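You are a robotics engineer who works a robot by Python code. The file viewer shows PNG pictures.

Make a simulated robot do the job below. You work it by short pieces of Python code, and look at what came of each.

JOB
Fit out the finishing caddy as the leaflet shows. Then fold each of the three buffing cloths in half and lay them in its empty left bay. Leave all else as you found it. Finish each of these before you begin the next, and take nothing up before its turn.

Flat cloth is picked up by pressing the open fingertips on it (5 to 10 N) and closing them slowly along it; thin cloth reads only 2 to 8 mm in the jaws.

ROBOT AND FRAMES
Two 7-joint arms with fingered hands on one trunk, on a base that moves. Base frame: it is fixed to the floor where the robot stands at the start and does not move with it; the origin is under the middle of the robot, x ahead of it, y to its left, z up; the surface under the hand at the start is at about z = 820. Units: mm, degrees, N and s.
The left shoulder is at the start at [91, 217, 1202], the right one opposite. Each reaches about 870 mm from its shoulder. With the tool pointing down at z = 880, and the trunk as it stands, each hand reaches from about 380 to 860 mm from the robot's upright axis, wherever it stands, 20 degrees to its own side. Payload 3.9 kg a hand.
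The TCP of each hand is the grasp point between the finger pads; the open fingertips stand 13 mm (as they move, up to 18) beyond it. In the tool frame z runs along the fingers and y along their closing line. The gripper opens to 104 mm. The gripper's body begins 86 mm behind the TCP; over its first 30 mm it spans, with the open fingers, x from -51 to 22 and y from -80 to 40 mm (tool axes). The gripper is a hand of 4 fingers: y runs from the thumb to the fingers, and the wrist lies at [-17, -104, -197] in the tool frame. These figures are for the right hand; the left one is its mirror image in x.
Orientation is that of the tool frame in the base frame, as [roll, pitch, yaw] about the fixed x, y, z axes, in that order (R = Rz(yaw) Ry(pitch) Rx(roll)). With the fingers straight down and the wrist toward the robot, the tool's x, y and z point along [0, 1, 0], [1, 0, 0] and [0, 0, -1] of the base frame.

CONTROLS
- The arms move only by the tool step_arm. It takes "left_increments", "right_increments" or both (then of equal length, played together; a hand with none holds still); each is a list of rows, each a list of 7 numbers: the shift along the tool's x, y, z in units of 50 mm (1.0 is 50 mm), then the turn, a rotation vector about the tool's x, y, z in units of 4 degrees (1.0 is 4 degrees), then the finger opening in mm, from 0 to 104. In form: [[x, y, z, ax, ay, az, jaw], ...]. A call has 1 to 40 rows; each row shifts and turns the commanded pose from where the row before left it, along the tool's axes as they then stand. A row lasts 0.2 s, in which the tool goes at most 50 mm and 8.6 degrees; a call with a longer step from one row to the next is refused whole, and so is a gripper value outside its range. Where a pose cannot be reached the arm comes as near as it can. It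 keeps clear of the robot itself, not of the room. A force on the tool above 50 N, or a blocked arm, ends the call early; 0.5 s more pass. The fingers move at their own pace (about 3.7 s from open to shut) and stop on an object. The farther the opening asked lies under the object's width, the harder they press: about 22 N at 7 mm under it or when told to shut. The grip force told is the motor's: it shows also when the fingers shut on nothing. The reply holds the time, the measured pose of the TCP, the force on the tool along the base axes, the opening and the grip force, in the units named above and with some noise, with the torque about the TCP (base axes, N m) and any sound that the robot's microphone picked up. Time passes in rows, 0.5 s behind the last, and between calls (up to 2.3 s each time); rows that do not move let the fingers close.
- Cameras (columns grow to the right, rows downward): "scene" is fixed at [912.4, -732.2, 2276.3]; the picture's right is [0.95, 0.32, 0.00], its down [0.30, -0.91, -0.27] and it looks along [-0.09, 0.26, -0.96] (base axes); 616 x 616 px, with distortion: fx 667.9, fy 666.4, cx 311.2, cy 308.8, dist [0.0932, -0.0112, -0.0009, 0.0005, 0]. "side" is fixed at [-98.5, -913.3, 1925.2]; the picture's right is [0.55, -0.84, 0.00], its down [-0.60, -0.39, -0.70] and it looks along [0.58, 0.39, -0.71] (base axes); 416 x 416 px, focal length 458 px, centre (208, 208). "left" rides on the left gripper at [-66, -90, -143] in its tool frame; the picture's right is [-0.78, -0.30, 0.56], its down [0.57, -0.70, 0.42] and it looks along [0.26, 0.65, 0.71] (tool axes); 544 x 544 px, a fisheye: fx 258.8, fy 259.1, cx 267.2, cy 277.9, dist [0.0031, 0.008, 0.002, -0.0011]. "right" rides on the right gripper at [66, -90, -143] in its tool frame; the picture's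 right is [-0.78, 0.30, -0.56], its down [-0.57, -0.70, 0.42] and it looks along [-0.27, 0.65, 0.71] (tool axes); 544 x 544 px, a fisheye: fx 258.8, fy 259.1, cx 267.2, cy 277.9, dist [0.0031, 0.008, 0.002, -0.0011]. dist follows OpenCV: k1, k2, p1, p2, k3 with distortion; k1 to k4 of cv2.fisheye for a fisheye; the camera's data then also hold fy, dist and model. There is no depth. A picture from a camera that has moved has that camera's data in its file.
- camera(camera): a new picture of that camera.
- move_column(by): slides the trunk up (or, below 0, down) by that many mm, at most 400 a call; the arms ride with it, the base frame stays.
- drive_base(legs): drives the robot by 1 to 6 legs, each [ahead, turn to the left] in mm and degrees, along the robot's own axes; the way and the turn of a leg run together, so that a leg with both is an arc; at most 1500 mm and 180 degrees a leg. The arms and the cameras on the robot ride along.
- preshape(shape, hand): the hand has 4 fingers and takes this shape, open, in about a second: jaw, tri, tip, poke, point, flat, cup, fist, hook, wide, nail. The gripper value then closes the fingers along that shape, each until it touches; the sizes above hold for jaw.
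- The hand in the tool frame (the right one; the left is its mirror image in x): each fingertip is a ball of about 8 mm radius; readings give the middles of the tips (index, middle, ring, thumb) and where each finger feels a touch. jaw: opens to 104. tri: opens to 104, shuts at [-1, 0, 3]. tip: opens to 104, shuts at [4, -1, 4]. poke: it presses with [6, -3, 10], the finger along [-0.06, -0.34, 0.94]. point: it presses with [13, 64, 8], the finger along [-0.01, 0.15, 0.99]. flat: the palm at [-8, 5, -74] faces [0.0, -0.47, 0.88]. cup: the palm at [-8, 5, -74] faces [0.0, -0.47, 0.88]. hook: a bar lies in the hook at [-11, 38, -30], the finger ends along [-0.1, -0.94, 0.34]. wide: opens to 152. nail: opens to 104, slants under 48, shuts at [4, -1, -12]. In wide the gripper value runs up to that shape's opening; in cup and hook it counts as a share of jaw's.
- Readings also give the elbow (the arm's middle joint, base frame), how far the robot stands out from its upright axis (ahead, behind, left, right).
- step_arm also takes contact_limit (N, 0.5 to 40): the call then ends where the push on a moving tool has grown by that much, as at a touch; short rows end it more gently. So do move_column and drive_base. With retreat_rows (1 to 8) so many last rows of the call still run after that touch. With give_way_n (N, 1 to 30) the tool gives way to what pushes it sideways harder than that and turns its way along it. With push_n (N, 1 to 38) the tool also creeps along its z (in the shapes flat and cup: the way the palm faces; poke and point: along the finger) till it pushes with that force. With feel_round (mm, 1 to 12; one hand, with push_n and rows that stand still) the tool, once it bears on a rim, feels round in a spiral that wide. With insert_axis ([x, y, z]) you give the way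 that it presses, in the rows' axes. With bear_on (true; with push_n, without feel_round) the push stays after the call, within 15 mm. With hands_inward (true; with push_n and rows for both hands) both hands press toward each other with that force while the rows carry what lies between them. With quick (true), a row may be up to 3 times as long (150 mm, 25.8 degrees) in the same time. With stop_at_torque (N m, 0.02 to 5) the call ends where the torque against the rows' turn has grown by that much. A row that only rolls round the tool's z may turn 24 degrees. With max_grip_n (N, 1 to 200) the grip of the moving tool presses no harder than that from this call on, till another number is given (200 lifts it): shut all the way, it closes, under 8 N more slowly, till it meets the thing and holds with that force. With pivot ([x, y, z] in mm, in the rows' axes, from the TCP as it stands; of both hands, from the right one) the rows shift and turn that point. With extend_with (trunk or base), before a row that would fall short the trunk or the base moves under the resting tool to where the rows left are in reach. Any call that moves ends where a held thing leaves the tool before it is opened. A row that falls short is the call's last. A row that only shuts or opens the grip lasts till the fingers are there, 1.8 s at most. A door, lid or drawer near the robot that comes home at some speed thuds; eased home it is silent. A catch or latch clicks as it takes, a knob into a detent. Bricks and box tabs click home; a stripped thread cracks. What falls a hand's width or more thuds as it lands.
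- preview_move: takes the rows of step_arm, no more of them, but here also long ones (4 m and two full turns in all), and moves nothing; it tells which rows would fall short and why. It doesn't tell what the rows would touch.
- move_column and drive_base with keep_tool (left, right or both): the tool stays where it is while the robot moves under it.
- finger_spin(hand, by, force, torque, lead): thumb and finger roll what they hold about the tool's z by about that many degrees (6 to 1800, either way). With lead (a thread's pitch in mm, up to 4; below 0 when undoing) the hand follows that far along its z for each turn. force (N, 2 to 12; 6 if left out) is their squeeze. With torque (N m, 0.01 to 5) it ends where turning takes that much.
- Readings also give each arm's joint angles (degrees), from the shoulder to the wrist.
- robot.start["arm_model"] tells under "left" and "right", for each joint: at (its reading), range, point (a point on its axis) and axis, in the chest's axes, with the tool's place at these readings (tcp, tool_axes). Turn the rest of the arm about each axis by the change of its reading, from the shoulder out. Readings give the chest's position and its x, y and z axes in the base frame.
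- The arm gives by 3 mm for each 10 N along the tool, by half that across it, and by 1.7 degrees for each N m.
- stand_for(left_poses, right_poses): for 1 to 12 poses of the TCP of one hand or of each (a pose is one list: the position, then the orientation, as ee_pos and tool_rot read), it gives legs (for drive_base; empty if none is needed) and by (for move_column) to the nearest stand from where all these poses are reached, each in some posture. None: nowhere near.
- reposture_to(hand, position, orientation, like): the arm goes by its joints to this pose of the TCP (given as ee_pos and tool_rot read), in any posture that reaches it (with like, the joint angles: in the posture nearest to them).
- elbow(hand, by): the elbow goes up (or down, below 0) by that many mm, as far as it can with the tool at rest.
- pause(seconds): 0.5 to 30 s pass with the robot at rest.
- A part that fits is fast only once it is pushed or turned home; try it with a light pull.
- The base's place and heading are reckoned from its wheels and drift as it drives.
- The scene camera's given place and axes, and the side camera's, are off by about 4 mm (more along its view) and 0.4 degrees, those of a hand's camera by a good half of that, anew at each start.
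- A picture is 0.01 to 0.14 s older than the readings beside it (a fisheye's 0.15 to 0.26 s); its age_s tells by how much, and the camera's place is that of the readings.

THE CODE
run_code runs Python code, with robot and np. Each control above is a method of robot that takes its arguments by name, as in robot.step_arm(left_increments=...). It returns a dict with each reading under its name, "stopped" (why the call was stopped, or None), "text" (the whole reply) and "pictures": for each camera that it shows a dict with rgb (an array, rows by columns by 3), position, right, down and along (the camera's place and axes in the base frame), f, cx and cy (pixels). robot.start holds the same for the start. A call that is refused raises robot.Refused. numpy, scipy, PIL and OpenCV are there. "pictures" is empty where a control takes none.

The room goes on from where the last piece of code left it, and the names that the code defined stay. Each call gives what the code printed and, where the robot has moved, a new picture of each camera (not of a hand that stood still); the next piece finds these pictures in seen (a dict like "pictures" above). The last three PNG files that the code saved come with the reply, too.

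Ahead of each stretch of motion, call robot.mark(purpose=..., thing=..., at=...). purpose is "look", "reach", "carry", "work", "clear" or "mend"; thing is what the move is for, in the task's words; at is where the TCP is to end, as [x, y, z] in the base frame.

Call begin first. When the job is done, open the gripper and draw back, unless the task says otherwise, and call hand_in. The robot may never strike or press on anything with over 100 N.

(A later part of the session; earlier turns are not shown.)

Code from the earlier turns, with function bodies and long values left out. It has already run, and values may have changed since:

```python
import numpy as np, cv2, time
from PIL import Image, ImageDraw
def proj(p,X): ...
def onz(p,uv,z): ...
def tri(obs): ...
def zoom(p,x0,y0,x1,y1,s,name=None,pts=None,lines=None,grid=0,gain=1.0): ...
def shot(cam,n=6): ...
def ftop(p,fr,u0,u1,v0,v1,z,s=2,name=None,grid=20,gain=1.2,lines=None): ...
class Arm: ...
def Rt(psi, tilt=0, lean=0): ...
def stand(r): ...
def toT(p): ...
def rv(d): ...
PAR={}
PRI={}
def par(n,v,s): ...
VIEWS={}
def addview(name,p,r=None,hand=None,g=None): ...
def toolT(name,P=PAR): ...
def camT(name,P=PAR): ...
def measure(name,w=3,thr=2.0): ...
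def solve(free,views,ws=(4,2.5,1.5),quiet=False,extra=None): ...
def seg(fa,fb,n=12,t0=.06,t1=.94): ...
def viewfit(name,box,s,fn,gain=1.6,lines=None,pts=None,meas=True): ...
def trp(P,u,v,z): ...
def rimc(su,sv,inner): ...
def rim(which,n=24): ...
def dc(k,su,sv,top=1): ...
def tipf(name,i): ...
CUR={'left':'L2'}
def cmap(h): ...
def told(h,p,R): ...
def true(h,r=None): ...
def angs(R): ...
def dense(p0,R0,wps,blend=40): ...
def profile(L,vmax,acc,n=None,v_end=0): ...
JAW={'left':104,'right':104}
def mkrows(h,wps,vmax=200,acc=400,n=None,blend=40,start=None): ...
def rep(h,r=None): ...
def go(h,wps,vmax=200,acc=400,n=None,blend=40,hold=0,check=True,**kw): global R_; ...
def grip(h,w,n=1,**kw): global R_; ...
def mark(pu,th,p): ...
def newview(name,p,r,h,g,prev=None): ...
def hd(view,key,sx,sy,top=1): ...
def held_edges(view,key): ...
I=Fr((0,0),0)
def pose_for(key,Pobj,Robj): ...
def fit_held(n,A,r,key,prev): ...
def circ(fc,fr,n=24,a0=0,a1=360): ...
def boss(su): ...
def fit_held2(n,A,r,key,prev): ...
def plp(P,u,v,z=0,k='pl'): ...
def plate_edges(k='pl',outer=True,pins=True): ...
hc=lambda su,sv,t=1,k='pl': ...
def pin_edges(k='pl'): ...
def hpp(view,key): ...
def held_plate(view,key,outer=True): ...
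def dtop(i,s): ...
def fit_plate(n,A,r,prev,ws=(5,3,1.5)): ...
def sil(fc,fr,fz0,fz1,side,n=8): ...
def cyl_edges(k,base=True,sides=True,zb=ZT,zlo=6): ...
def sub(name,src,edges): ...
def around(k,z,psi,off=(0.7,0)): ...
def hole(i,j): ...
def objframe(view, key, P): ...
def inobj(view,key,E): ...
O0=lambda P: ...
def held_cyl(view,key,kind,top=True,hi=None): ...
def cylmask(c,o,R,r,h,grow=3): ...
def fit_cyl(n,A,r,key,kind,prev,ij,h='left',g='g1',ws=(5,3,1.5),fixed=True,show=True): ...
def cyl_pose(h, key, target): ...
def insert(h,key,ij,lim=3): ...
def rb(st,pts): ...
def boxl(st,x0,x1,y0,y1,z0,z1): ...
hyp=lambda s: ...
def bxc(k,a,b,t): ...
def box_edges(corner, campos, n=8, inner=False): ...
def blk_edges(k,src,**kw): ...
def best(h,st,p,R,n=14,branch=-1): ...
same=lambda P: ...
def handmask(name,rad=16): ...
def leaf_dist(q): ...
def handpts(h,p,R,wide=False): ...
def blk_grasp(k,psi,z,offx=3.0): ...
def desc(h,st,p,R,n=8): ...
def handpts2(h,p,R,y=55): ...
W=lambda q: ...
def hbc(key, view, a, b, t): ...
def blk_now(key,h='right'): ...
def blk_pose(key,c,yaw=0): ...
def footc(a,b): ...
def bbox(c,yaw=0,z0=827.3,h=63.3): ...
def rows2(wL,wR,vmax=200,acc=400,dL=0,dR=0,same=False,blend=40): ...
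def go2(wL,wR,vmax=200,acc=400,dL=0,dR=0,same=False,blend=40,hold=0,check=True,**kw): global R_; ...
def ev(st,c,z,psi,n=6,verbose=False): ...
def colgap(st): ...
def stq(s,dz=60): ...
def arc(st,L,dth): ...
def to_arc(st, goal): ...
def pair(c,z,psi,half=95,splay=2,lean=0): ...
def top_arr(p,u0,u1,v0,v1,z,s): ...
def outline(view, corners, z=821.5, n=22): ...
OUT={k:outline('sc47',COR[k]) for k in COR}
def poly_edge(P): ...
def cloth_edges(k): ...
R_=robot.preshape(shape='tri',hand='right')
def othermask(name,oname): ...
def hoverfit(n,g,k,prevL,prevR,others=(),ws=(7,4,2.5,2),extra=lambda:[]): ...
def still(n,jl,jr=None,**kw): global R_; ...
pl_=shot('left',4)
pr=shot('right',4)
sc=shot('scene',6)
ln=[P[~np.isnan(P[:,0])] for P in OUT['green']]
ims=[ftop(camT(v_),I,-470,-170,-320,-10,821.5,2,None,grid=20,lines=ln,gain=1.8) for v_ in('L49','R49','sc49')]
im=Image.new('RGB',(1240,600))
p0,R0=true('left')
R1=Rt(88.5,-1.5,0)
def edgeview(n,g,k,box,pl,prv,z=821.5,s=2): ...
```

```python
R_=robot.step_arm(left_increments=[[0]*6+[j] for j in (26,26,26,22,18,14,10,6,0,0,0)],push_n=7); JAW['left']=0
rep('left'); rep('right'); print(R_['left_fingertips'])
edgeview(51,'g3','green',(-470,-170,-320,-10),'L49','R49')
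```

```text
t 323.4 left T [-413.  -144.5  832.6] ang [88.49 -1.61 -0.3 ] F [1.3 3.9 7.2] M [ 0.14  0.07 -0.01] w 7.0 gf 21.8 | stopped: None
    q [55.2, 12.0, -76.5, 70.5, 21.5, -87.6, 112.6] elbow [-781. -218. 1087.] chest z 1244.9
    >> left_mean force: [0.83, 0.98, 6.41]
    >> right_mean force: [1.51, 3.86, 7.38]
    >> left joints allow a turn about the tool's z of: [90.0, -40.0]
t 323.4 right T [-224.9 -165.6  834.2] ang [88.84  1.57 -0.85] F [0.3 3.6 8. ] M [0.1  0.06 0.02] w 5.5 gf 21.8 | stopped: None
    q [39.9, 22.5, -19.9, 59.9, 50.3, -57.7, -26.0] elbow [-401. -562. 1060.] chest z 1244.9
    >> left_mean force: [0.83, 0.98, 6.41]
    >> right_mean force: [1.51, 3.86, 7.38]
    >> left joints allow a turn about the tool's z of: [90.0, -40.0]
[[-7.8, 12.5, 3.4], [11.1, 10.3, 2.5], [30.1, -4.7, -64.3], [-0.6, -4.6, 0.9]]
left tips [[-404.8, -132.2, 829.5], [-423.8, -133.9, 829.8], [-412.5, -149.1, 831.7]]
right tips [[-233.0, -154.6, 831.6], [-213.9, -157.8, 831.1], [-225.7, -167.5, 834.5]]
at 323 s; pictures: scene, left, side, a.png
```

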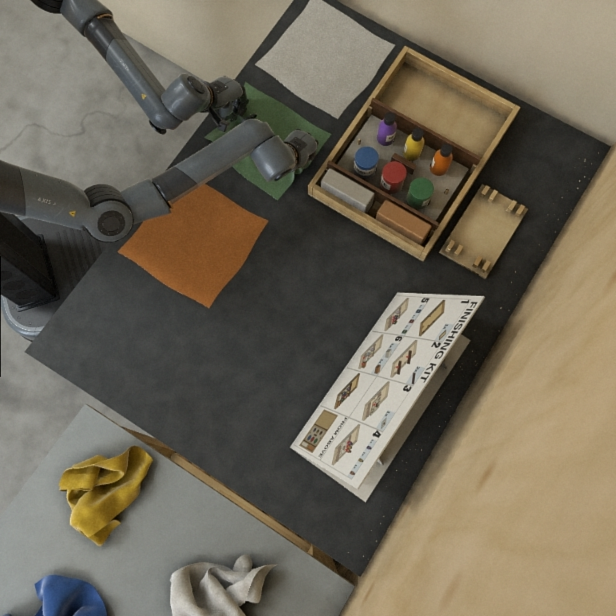

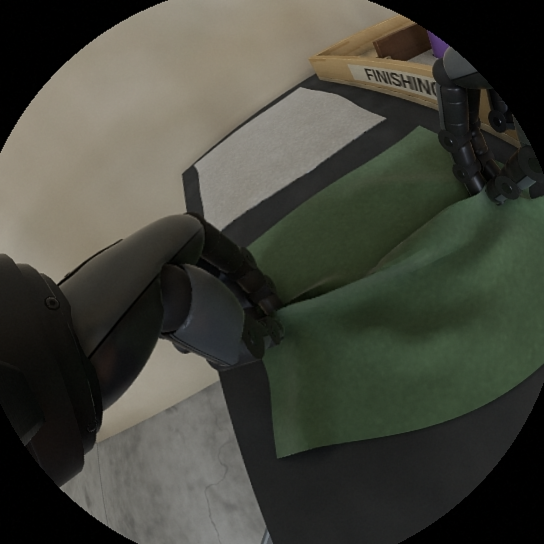

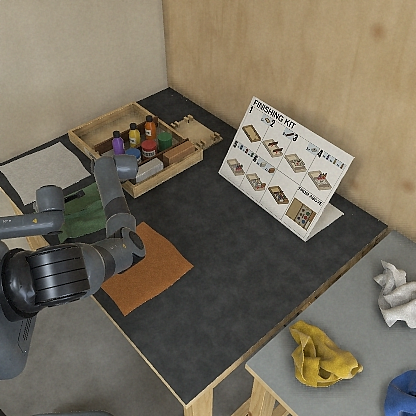

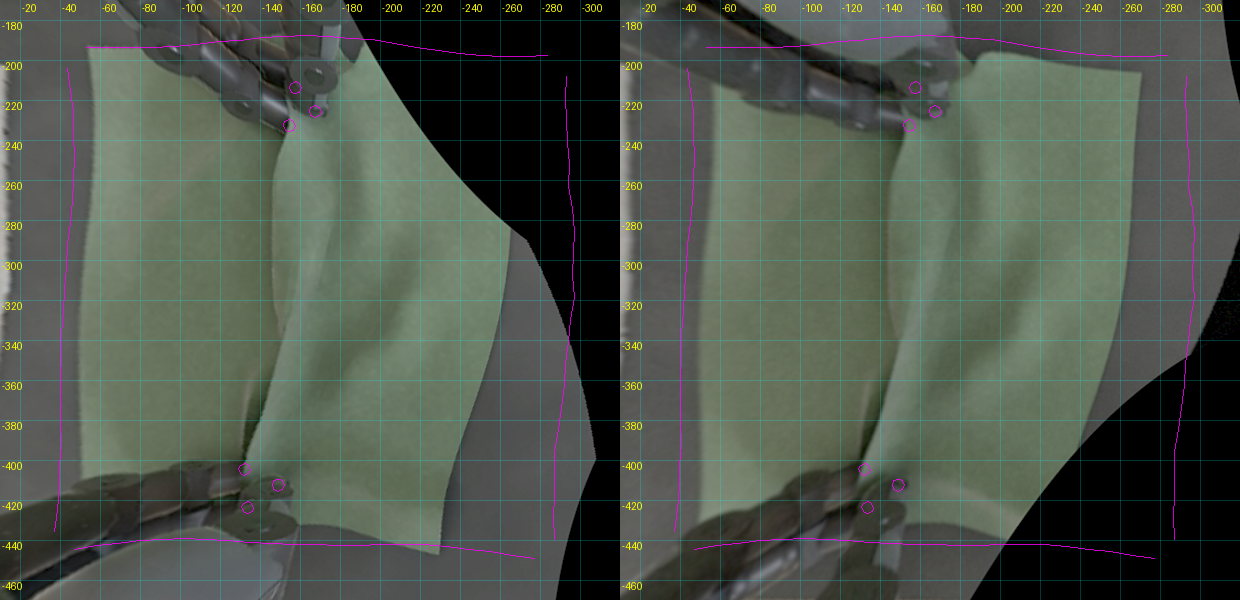

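```python
def pw(path,jaw,half=94,splay=1.5):
    # path: list of (centre, z, psi[, lean[, blend]]) -> waypoints of both hands
    wL,wR=[],[]
    for e in path:
        (a,A),(b,B)=pair(e[0],e[1],e[2],half,splay,e[3] if len(e)>3 else 0); bl=e[4] if len(e)>4 else 40
        wL.append((a,A,jaw,bl)); wR.append((b,B,jaw,bl))
    return wL,wR
print(np.linalg.norm(true('left')[0]-true('right')[0]))
wL,wR=pw([((-319,-155),990,89,0,45),((-262,-262),1075,90)],0)
mark('work','green cloth',wL[-1][0])
go2(wL,wR,vmax=110,acc=200,same=True)
sd=shot('side',6); zoom(sd,40,90,220,270,5,'b.png',gain=1.3)
```

```text
189.30038894356966
17 rows
t 327.3 left T [-354.9 -261.6 1071.9] ang [90.09 -1.41  0.8 ] F [ 0.8 -0.7 -0.4] M [0.09 0.   0.  ] w 5.9 gf 21.9 | stopped: None
    q [89.0, 8.4, -74.2, 81.4, 55.9, -109.0, 123.3] elbow [-699. -223. 1246.] chest z 1245.0
    >> left joints allow a turn about the tool's z of: [180.0, -40.0]
    >> right joints allow a turn about the tool's z of: [10.0, -60.0]
t 327.3 right T [-167.1 -262.4 1069.7] ang [89.74  1.37  0.65] F [-0.5  0.6 -0.1] M [-0.07  0.06  0.03] w 3.3 gf 21.8 | stopped: None
    q [42.8, 39.8, -4.8, 84.4, 60.1, -89.2, -19.0] elbow [-340. -614. 1114.] chest z 1245.0
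    >> left joints allow a turn about the tool's z of: [180.0, -40.0]
    >> right joints allow a turn about the tool's z of: [10.0, -60.0]
at 328 s; pictures: scene, right, left, side, b.png
```

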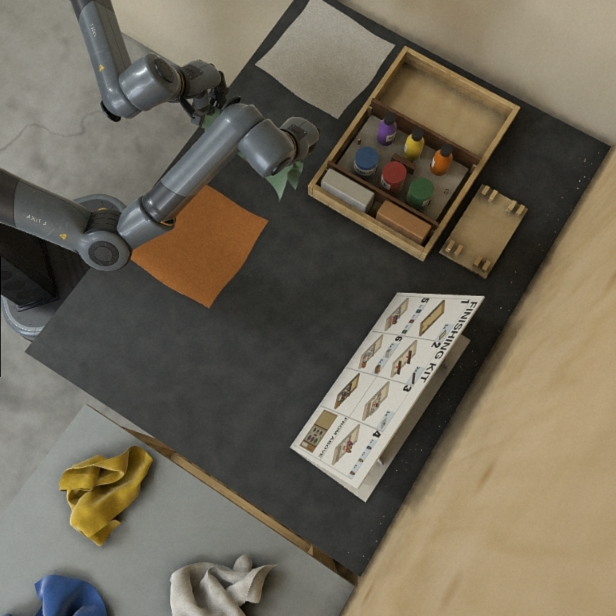

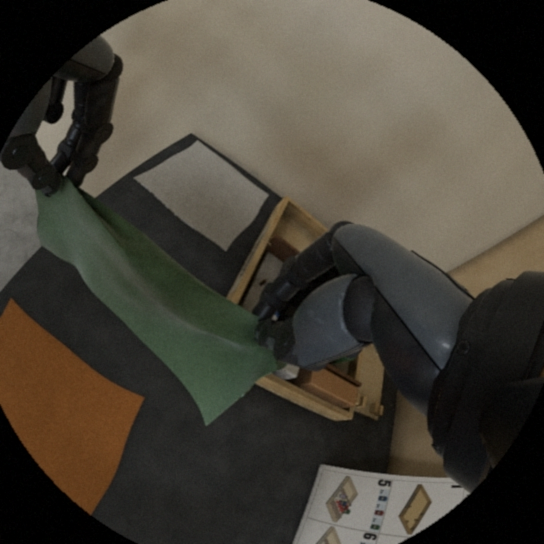

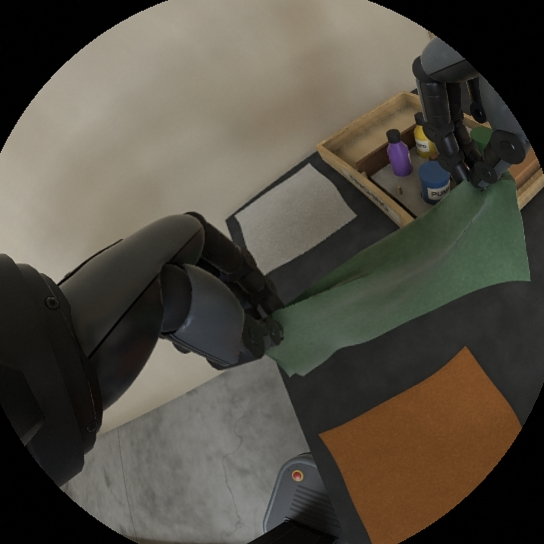

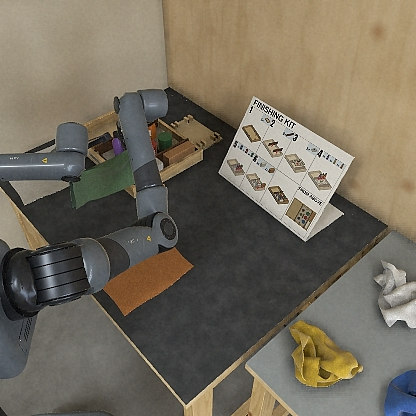

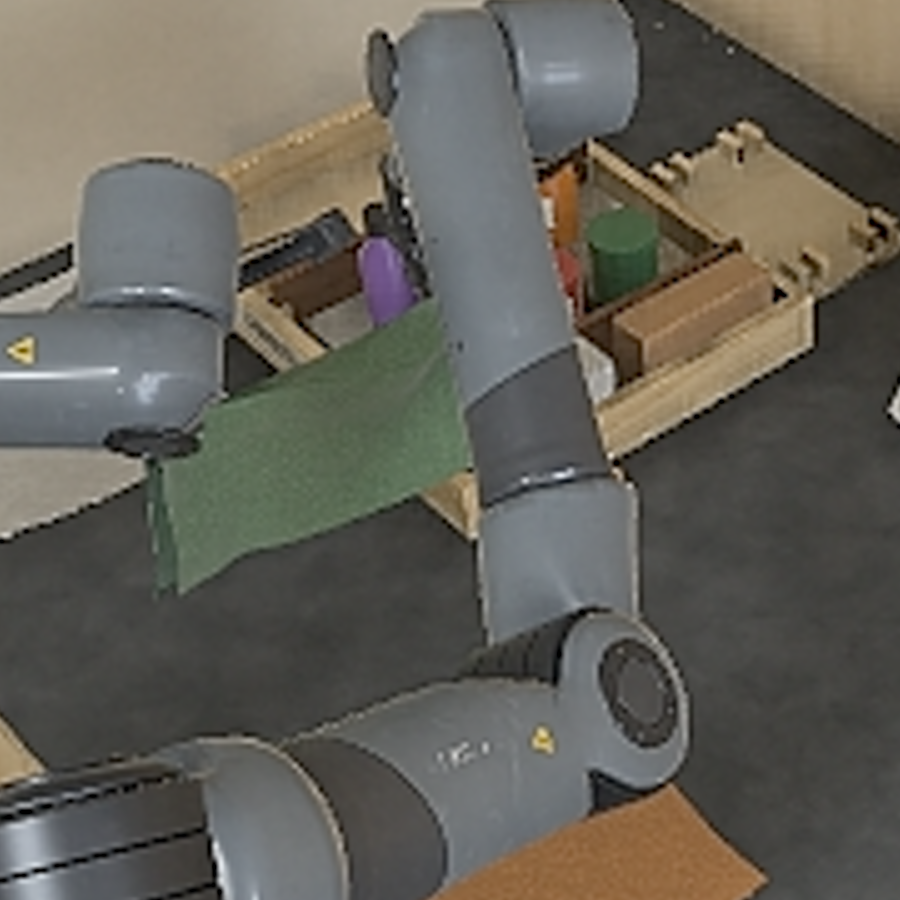

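```python
pl_=shot('left',4); pr=shot('right',4); sc=shot('scene',6); sd=shot('side',8)
newview('L52',pl_,R_,'left','g3','L49'); newview('R52',pr,R_,'right','g3','R49'); addview('sc52',sc,g='scene'); addview('sd52',sd,g='side')
zoom(camT('L52'),250,150,544,400,3.5,'a.png',gain=1.8,grid=20)
zoom(camT('R52'),0,150,320,440,3.2,'b.png',gain=2,grid=20)
im=Image.new('RGB',(1300,640)); im.paste(zoom(camT('sc52'),250,130,330,210,8,None,gain=1.6,grid=10),(0,0)); im.paste(zoom(camT('sd52'),60,140,140,220,8,None,gain=1.4,grid=10),(650,0)); im.save('c.png')
```

```text
at 328 s; pictures: a.png, b.png, c.png
```

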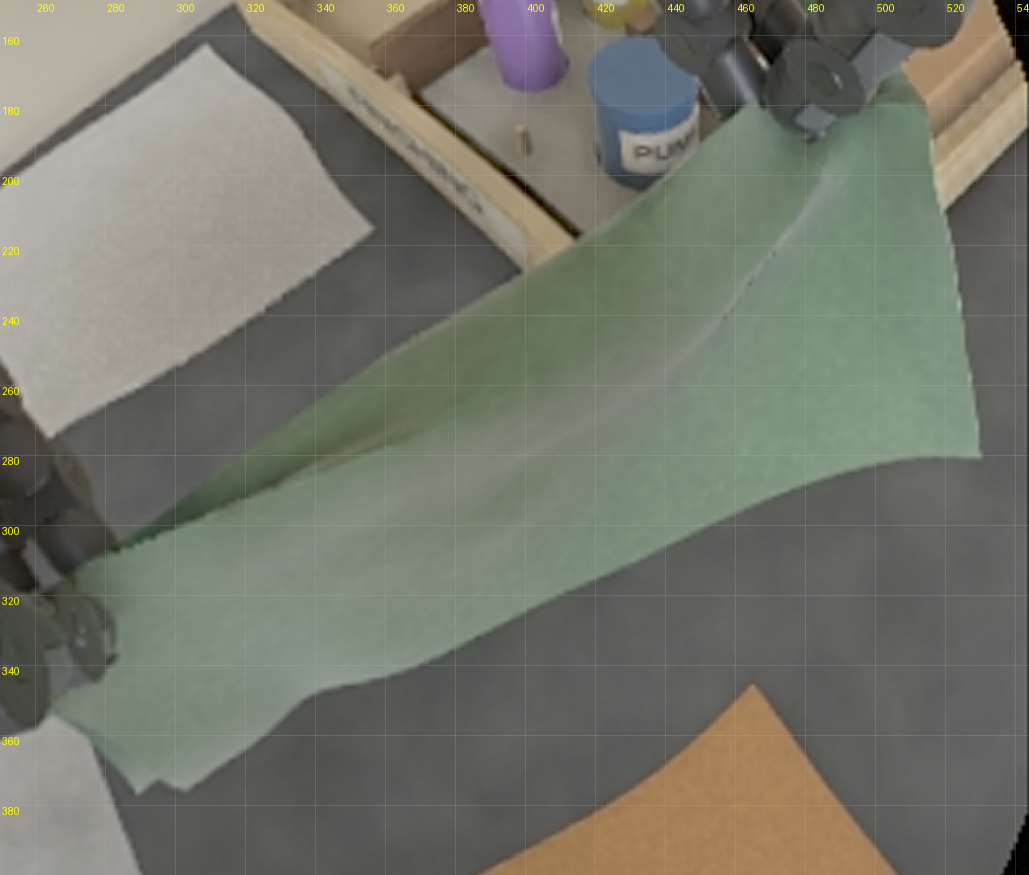

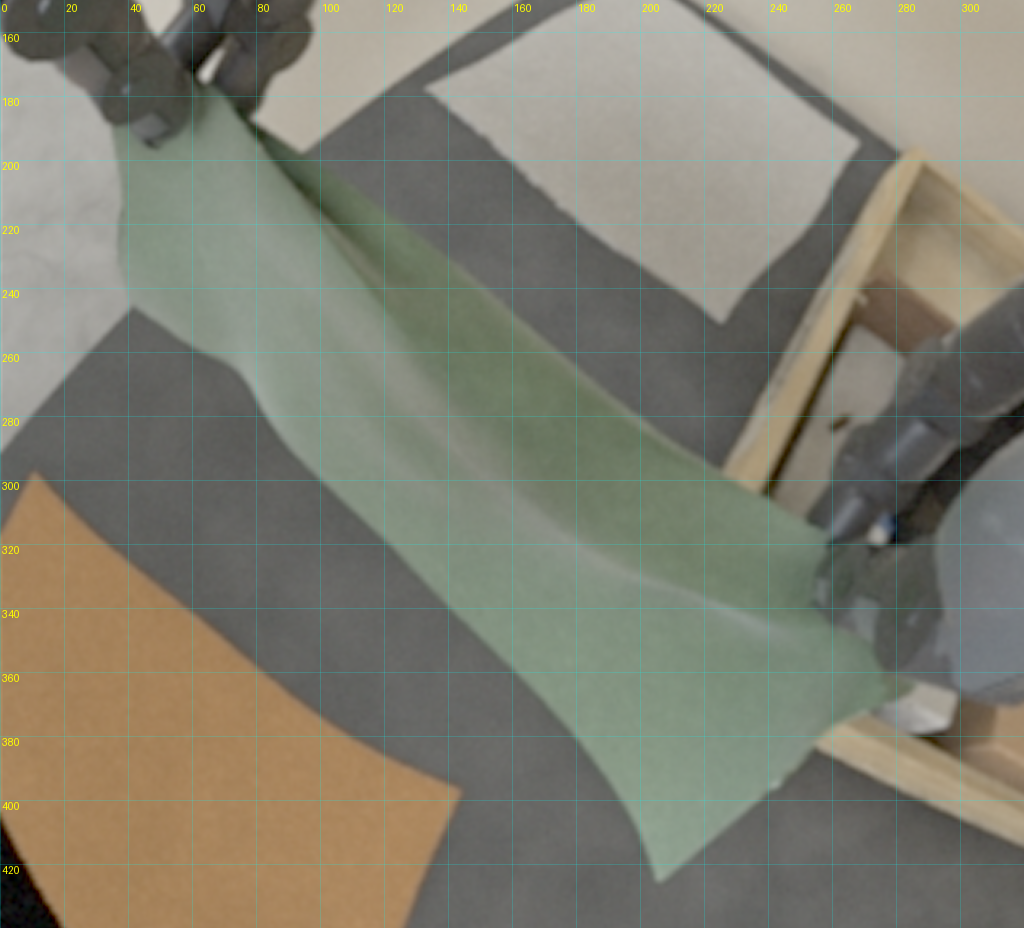

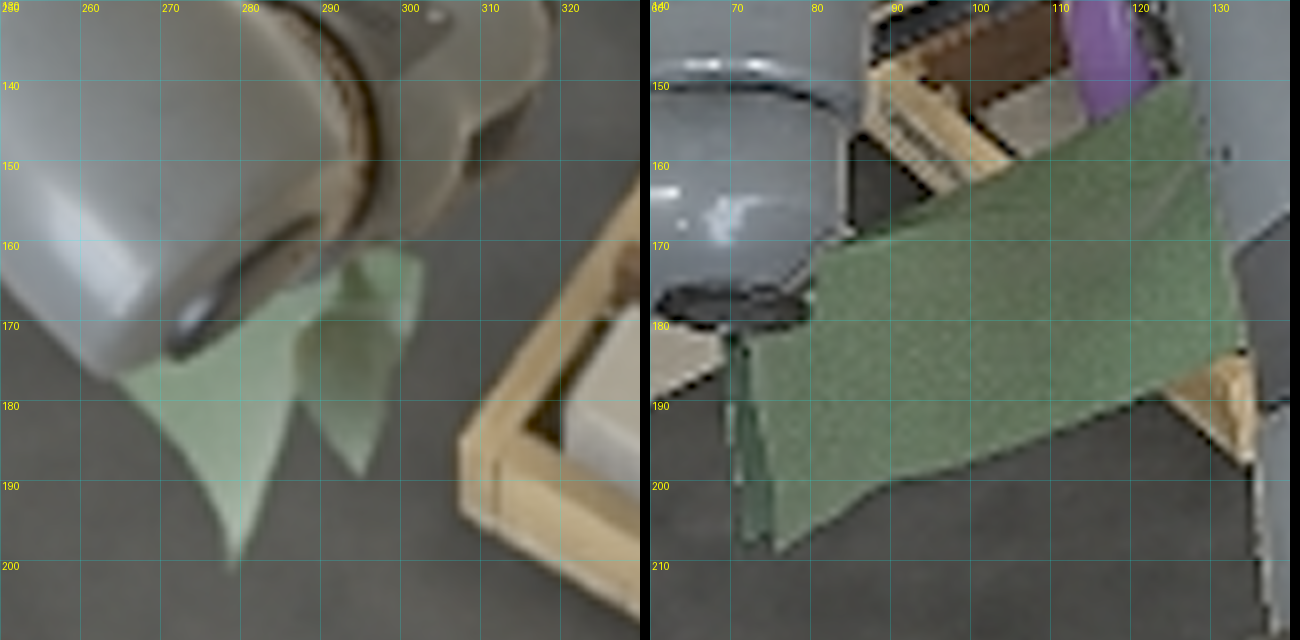

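```python
def ray(c,uv):
    a=onz(c,uv,0.); d_=a-c['position']; return c['position'],d_/np.linalg.norm(d_)
def tri2(obs):
    A=np.zeros((3,3)); b=np.zeros(3)
    for v_,uv in obs:
        o,d_=ray(camT(v_),uv); M=np.eye(3)-np.outer(d_,d_); A+=M; b+=M@o
    P=np.linalg.solve(A,b); return P.round(1),[round(float(np.linalg.norm(proj(camT(v_),P)-uv)),1) for v_,uv in obs]
print('far thumb-side corner',tri2([('L52',(530,281)),('R52',(206,426)),('sc52',(279,201.5))]))
print('near thumb-side corner',tri2([('L52',(303,376)),('R52',(40,245)),('sd52',(76,209))]))
print('near finger-side corner',tri2([('L52',(289,377)),('sd52',(72,208))]))
print('far finger-side corner',[onz(camT('sc52'),(295,190),z).round(0) for z in (955,965,975)], tri2([('sc52',(295,190)),('R52',(242,396))]))
print('mid edge',[ (lambda o,d_:(o+d_*(-264-o[1])/d_[1]).round(0))(*ray(camT('sd52'),uv)) for uv in ((90,200),(105,195.5),(120,190),(133,184),(90,168.5),(105,160),(120,151.5))])
print(true('left')[0],true('right')[0])
```

```text
Traceback (most recent call last):
  File "code129", line 2, in ray
    a=onz(c,uv,0.); d_=a-c['position']; return c['position'],d_/np.linalg.norm(d_)
  File "code129", line 2, in ray
    a=onz(c,uv,0.); d_=a-c['position']; return c['position'],d_/np.linalg.norm(d_)
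  File "code129", line 2, in ray
    a=onz(c,uv,0.); d_=a-c['position']; return c['position'],d_/np.linalg.norm(d_)
RecursionError: maximum recursion depth exceeded
at 328 s; pictures: none, as the robot has not moved
```

```python
import linecache
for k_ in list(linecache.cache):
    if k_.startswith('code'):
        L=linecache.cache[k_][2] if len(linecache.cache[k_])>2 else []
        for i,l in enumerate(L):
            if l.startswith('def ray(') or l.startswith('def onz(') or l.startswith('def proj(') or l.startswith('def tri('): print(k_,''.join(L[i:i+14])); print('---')
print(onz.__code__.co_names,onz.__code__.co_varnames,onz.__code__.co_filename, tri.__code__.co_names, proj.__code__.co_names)
import dis; dis.dis(onz)
print({k:(v if k!='rgb' else 0) for k,v in camT('L52').items()}); print({k:(v if k!='rgb' else 0) for k,v in camT('sc52').items()}); print({k:(v if k!='rgb' else 0) for k,v in camT('sd52').items()})
```

```text
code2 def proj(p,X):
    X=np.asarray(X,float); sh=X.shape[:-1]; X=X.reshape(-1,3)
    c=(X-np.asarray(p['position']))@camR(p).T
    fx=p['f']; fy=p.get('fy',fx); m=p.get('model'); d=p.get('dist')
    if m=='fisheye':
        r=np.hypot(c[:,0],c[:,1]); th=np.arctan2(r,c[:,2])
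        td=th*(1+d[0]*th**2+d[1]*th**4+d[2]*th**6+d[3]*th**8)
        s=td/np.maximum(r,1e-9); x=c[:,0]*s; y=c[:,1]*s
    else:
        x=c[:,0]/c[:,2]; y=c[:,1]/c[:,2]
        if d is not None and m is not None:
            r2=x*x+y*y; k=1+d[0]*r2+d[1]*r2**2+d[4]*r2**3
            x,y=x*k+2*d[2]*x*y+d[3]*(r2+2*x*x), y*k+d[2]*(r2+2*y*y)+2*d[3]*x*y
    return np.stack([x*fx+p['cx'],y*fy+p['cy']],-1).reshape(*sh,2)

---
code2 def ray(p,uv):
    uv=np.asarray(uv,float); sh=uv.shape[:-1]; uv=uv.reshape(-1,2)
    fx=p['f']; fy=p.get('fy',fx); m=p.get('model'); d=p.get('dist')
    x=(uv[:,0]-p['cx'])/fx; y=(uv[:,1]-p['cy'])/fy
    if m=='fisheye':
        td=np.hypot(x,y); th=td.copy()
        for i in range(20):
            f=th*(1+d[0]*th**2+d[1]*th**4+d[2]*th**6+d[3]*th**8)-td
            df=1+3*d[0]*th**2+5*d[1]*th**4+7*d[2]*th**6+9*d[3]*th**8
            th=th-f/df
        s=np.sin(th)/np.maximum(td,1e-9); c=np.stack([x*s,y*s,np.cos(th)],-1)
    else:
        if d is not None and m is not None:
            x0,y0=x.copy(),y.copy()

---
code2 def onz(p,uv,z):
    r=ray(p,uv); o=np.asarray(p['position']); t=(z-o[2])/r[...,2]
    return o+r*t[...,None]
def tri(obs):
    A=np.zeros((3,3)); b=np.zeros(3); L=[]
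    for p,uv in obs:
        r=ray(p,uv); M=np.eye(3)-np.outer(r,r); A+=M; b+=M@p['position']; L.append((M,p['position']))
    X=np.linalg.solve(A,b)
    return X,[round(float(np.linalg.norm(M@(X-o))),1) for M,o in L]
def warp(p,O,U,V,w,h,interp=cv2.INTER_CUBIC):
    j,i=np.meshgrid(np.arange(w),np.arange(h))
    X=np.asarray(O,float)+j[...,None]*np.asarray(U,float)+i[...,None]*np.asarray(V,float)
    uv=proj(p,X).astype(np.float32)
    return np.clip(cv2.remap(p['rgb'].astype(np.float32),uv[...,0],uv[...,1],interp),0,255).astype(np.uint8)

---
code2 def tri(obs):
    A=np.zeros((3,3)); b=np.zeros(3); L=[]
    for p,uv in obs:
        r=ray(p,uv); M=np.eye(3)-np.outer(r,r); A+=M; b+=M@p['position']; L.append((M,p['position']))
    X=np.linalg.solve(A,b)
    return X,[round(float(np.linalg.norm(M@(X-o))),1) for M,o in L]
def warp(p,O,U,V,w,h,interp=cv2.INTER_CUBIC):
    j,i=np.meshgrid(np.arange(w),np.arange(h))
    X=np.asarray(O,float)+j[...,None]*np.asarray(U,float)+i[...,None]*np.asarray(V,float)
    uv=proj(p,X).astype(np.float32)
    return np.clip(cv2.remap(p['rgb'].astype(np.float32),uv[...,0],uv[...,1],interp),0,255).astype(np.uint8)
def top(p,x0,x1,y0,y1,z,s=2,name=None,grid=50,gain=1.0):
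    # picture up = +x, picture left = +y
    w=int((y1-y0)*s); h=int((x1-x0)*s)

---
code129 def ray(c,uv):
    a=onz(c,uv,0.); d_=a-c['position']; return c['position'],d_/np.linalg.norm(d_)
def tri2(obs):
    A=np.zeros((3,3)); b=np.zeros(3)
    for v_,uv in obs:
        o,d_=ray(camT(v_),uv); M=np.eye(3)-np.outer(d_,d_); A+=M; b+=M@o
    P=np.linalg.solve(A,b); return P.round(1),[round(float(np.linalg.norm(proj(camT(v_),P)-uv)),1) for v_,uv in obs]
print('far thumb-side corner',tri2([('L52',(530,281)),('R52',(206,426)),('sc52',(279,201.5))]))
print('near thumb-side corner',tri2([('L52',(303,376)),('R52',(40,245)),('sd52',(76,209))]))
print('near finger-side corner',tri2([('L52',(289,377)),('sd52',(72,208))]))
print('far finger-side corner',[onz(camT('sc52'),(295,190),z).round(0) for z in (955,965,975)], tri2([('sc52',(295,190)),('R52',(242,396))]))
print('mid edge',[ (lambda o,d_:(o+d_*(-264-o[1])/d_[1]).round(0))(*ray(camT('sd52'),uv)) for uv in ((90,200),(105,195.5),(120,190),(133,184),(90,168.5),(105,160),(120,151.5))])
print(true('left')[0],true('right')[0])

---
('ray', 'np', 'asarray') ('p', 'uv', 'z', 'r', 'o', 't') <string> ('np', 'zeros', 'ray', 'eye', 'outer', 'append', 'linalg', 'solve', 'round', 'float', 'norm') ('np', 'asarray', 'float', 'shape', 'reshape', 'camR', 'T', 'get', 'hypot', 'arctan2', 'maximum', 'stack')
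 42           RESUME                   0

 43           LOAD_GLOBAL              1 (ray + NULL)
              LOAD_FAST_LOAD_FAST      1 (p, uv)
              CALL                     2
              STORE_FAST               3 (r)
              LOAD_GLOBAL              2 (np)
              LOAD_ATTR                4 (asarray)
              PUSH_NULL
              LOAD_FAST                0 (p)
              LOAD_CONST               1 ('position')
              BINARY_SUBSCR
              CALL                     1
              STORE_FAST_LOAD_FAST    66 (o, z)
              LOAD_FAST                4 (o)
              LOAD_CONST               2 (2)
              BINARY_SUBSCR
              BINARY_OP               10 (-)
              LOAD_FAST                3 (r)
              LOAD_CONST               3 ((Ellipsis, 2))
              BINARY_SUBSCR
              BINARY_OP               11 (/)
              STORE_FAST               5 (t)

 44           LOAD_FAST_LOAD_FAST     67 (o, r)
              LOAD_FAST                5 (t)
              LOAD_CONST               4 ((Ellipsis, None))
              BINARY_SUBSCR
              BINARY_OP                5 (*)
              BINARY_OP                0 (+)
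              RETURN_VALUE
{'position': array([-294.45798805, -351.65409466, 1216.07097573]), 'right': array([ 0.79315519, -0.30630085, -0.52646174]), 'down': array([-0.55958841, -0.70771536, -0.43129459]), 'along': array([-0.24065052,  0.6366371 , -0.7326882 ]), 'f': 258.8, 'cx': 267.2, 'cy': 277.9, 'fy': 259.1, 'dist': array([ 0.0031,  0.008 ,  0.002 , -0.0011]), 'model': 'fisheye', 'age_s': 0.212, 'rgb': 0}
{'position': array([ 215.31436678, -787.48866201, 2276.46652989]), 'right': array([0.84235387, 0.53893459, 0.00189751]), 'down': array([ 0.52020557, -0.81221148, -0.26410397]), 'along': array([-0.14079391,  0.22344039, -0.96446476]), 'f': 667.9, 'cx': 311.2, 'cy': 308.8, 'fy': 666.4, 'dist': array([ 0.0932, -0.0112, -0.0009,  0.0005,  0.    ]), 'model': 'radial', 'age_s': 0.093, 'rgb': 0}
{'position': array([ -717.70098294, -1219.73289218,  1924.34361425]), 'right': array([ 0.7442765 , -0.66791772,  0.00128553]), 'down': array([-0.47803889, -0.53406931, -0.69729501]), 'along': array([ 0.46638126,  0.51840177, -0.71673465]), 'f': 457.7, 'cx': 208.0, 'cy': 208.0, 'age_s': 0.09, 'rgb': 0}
at 328 s; pictures: none, as the robot has not moved
```

```python
L=linecache.cache['code2'][2]; i0=[i for i,l in enumerate(L) if l.startswith('def ray(')][0]; i1=[i for i,l in enumerate(L) if l.startswith('def onz(')][0]
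exec(''.join(L[i0:i1]))
def tri2(obs):
    X,e=tri([(camT(v_),uv) for v_,uv in obs]); return X.round(1),e
def onv(view,uv,v):
    c=camT(view); r=ray(c,uv); return (c['position']+r*(v-c['position'][1])/r[1]).round(0)
print('far thumb-side corner',tri2([('L52',(530,281)),('R52',(206,426)),('sc52',(279,201.5))]))
print('near thumb-side corner',tri2([('L52',(303,376)),('R52',(40,245)),('sd52',(76,209))]))
print('near finger-side corner',tri2([('L52',(289,377)),('sd52',(72,208))]))
print('far finger-side corner',[onz(camT('sc52'),(295,190),z).round(0) for z in (955,965,975)], tri2([('sc52',(295,190)),('R52',(242,396))]))
print('mid edge',[onv('sd52',uv,-264) for uv in ((90,200),(105,195.5),(120,190),(133,184),(90,168.5),(105,160),(120,151.5))])
print(true('left')[0],true('right')[0])
```

```text
far thumb-side corner (array([-153.9, -332.5,  993.3]), [1.3, 2.8, 1.5])
near thumb-side corner (array([-383.7, -275.4,  968.3]), [2.1, 1.9, 0.4])
near finger-side corner (array([-393.6, -270.6,  975.7]), [0.8, 0.8])
far finger-side corner [array([-150., -277.,  955.]), array([-147., -281.,  965.]), array([-144., -284.,  975.])] (array([-137.3, -295.7, 1000.8]), [1.3, 1.3])
mid edge [array([-331., -264.,  962.]), array([-281., -264.,  948.]), array([-228., -264.,  937.]), array([-179., -264.,  933.]), array([-308., -264., 1072.]), array([-257., -264., 1075.]), array([-205., -264., 1078.])]
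[-354.90766808 -261.56700222 1071.9066755 ] [-167.05831618 -262.41750979 1069.69478865]
at 328 s; pictures: none, as the robot has not moved
```

```python
mark('carry','green cloth',(-92,136,860))
R_=robot.drive_base(legs=[[426,0]]); rep('left'); rep('right'); print(stand(R_))
```

```text
t 330.8 left T [ -91.5   61.4 1073. ] ang [89.69 -1.51  0.8 ] F [ 0.9 -1.   0.3] M [0.11 0.05 0.03] w 5.9 gf 21.7 | stopped: None
    q [88.9, 8.4, -74.1, 81.4, 55.9, -108.9, 123.2] elbow [-436.  105. 1246.] chest z 1245.3
t 330.8 right T [  96.1   59.7 1070.9] ang [89.44  1.37  0.65] F [-0.2  0.5 -0.2] M [-0.03  0.08  0.04] w 3.3 gf 22.2 | stopped: None
    q [42.9, 39.8, -4.8, 84.3, 60.1, -89.2, -19.1] elbow [ -77. -288. 1114.] chest z 1245.3
(np.float64(-553.4176943816465), np.float64(-279.53824337471957), np.float64(51.25038353543747), np.float64(62.29999999999973))
at 331 s; pictures: scene, right, left, side
```

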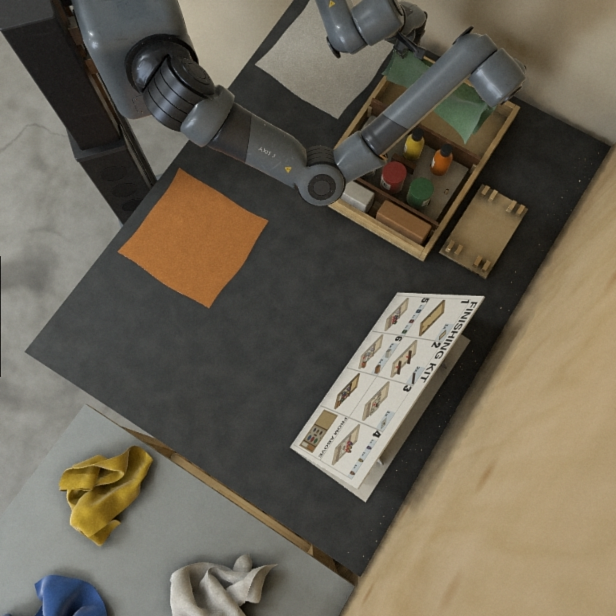

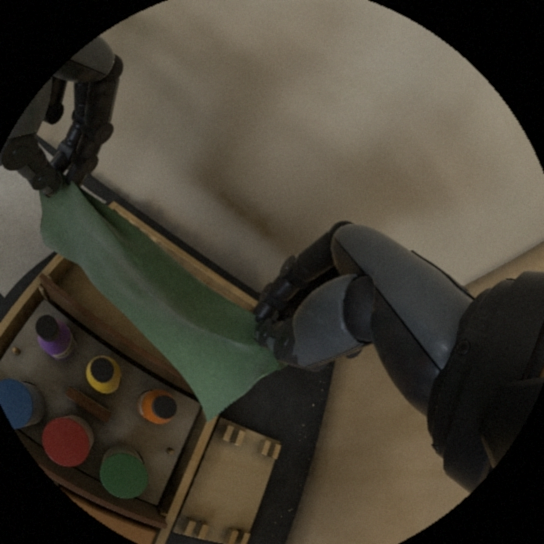

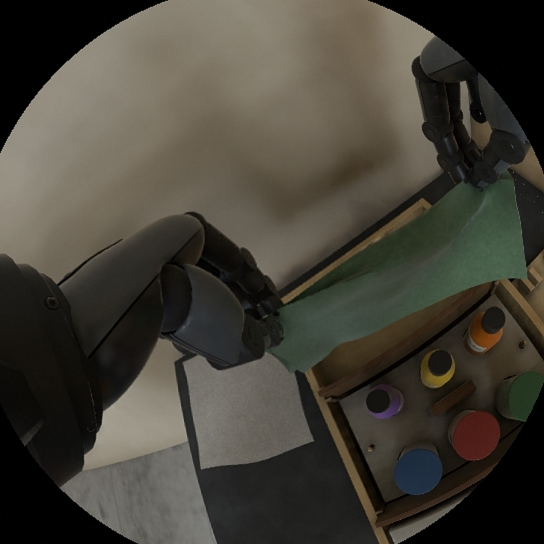

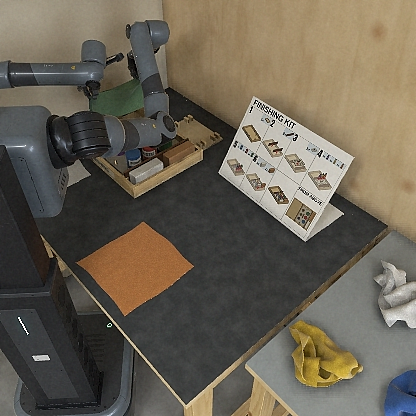

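```python
def ring_edge(c,r,z,n=20):
    t=np.linspace(0,2*np.pi,n,endpoint=False); P=np.c_[c[0]+r*np.cos(t),c[1]+r*np.sin(t),np.full(n,z)]; D=np.c_[-np.sin(t),np.cos(t),0*t]
    return ((lambda Pp,cc:(P,D)),)
def clothmask(name,a,b):
    V=VIEWS[name]; c=camT(name); pl,pr=toolT(a)[0],toolT(b)[0]
    P=np.array([p+[du,dv,dz] for p,du in((pl,-42),(pr,40)) for dv,dz in((15,12),(-25,5),(-80,-80),(-30,-112),(15,-112))])
    m=V['mask'].astype(np.uint8); cv2.fillConvexPoly(m,cv2.convexHull(proj(c,P).astype(np.int32)),1); V['mask']=m.astype(bool)
def bayfit(n,g,gprev,prevL,prevR,ws=(8,5),cloth=True):
    a,b='L%d'%n,'R%d'%n
    if g not in PAR: PAR[g]=PAR[gprev].copy(); PRI[g]=(PAR[gprev].copy(),np.array([10,10,1.]))
    pl_=shot('left',4); pr=shot('right',4)
    newview(a,pl_,R_,'left',g,prevL); newview(b,pr,R_,'right',g,prevR)
    for x,pv in ((a,prevL),(b,prevR)):
        PRI['E'+x]=(PAR['E'+pv].copy(),np.array([2.5,2.5,2.5,.3,.3,.3]))
        VIEWS[x]['edges']=rim('Fo Fi Bo Bi Lo')+[ring_edge((u,-101.5),26,907) for u in(-72,0,72)]
        if cloth: clothmask(x,a,b)
    othermask(a,b); othermask(b,a)
    solve([g],[a,b],ws=ws,quiet=True); solve([g,'E'+a,'E'+b],[a,b],ws=(4,2.5,2)); CUR['left']=a; CUR['right']=b
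    for h in ('left','right'): print(h,true(h)[0].round(1),angs(true(h)[1]).round(2))
    im=Image.new('RGB',(1400,700)); im.paste(viewfit(a,(194,170,544,520),2,None,gain=2),(0,0)); im.paste(viewfit(b,(0,170,350,520),2,None,gain=2),(700,0)); im.save('a.png')
bayfit(53,'g4','g3','L52','R52')
```

```text
g4 [-6.21  0.16 -0.17] +- [2.1 2.7 0.2]
EL53 [ 1.84  1.26  1.71 -0.29  0.25  0.33] +- [1.8 1.8 0.7 0.2 0.2 0.2]
ER53 [ 0.15  1.59 -3.6  -0.11  0.42 -0.25] +- [1.8 1.9 0.7 0.2 0.2 0.2]
rms 0.62
left [ -97.3   59.8 1071.8] [89.61 -1.25  0.79]
right [  93.6   60.  1070.4] [89.43  1.62  0.41]
at 333 s; pictures: a.png
```

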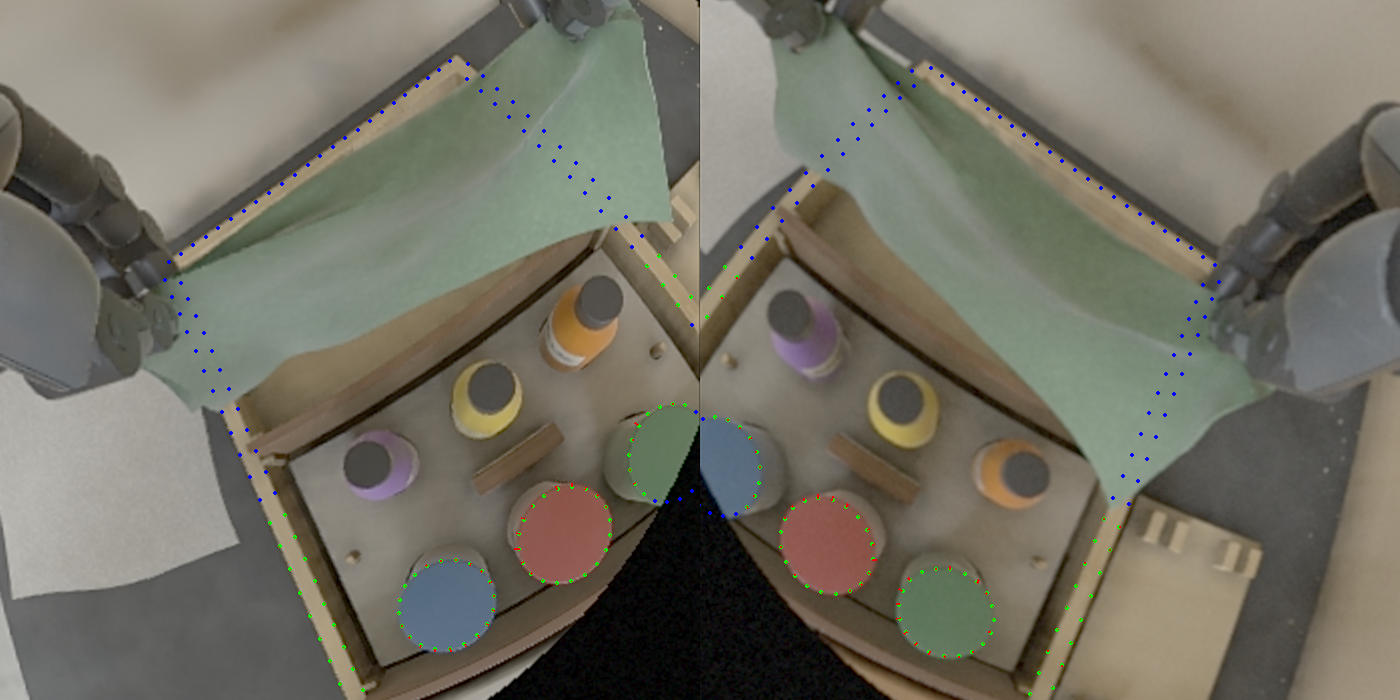

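```python
wL,wR=pw([((2,80),1010,94,0,30),((2,80),938,94)],0,half=95.3)
wL2,wR2=pw([((2,146),860,95)],0,half=95.3)
a_,b_=rows2(wL+wL2,wR+wR2,vmax=90,acc=200,same=True); print(robot.preview_move(left_increments=a_,right_increments=b_)['text'][:300])
go2(wL,wR,vmax=100,acc=200,same=True)
```

```text
every row is in reach
left fingertips at the last pose, as now bent (base frame): [[867.0, 251.0, 853.0], [848.0, 251.0, 854.0], [825.0, 241.0, 920.0], [857.0, 235.0, 856.0]]
right fingertips at the last pose, as now bent (base frame): [[1041.0, 220.0, 859.0], [1059.0, 214.0, 859.0], [1077.0, 199.0,
10 rows
t 335.4 left T [-92.1  74.8 937.1] ang [94.11 -1.43 -0.03] F [ 0.2 -0.7  0.4] M [ 0.04  0.02 -0.01] w 5.9 gf 22.0 | stopped: None
    q [86.6, 2.8, -92.4, 71.3, 59.2, -93.8, 132.8] elbow [-425.   85. 1218.] chest z 1245.6
    >> left joints allow a turn about the tool's z of: [100.0, -20.0]
    >> right joints allow a turn about the tool's z of: [10.0, -30.0]
t 335.4 right T [ 98.2  88.8 937. ] ang [93.73  1.33 -0.12] F [0.1 0.4 0.1] M [-0.06  0.03  0.02] w 3.0 gf 21.3 | stopped: None
    q [39.6, 33.4, -10.3, 70.9, 58.5, -75.1, -32.5] elbow [-100. -275. 1085.] chest z 1245.6
    >> left joints allow a turn about the tool's z of: [100.0, -20.0]
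    >> right joints allow a turn about the tool's z of: [10.0, -30.0]
at 336 s; pictures: scene, right, left, side
```

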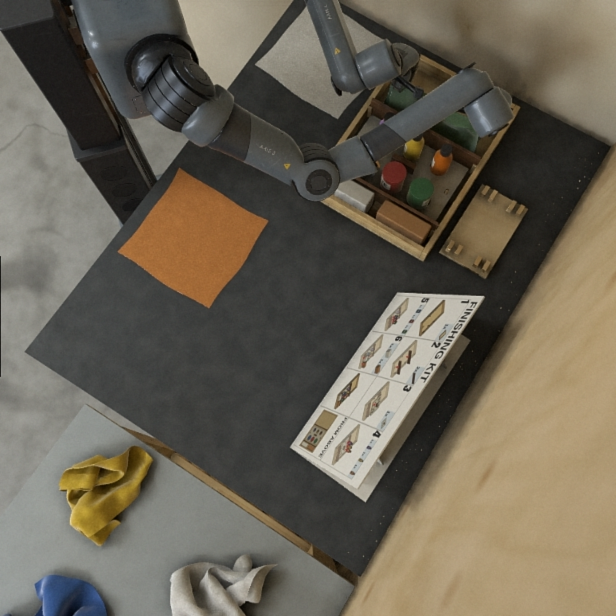

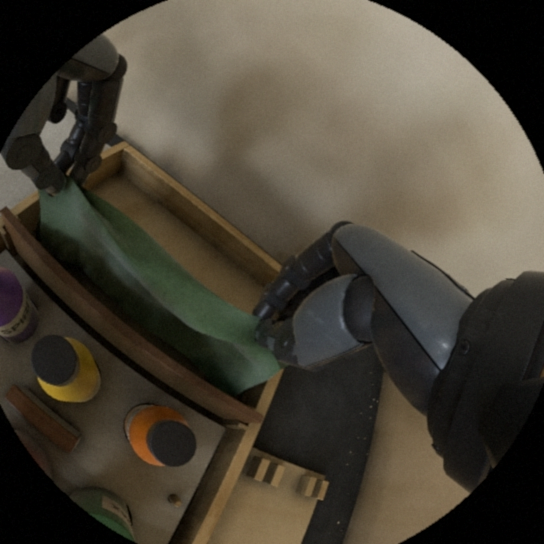

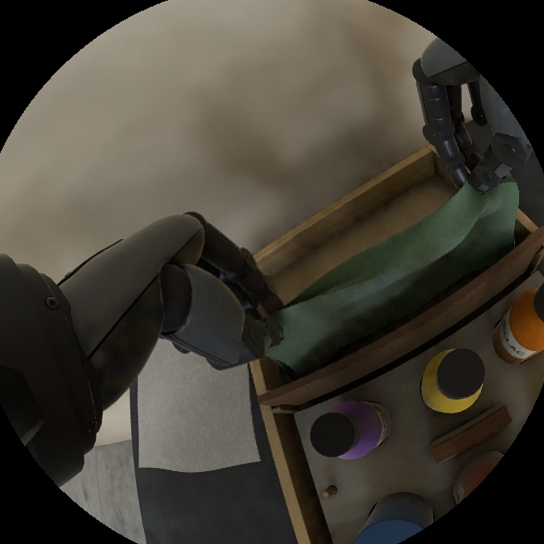

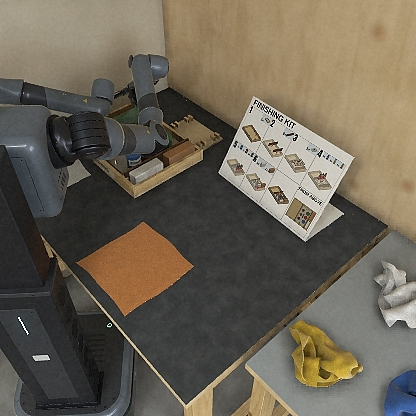

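```python
bayfit(54,'g4','g3','L53','R53',ws=(5,))
zoom(camT('L54'),240,130,544,440,3.3,'b.png',gain=2.6)
zoom(camT('R54'),0,130,310,440,3.3,'c.png',gain=2.6)
```

```text
g4 [-5.44 -1.43  0.03] +- [2.2 2.8 0.2]
EL54 [ 2.56  1.91  1.26 -0.42  0.39  0.36] +- [1.8 1.8 0.4 0.2 0.1 0.2]
ER54 [-0.73  0.77 -5.42 -0.12  0.39 -0.22] +- [1.8 1.8 0.4 0.3 0.2 0.2]
rms 0.32
left [-91.9  75.5 936.7] [94.35 -1.28  0.09]
right [ 96.8  88.7 935.2] [93.96  1.29 -0.11]
at 336 s; pictures: a.png, b.png, c.png
```

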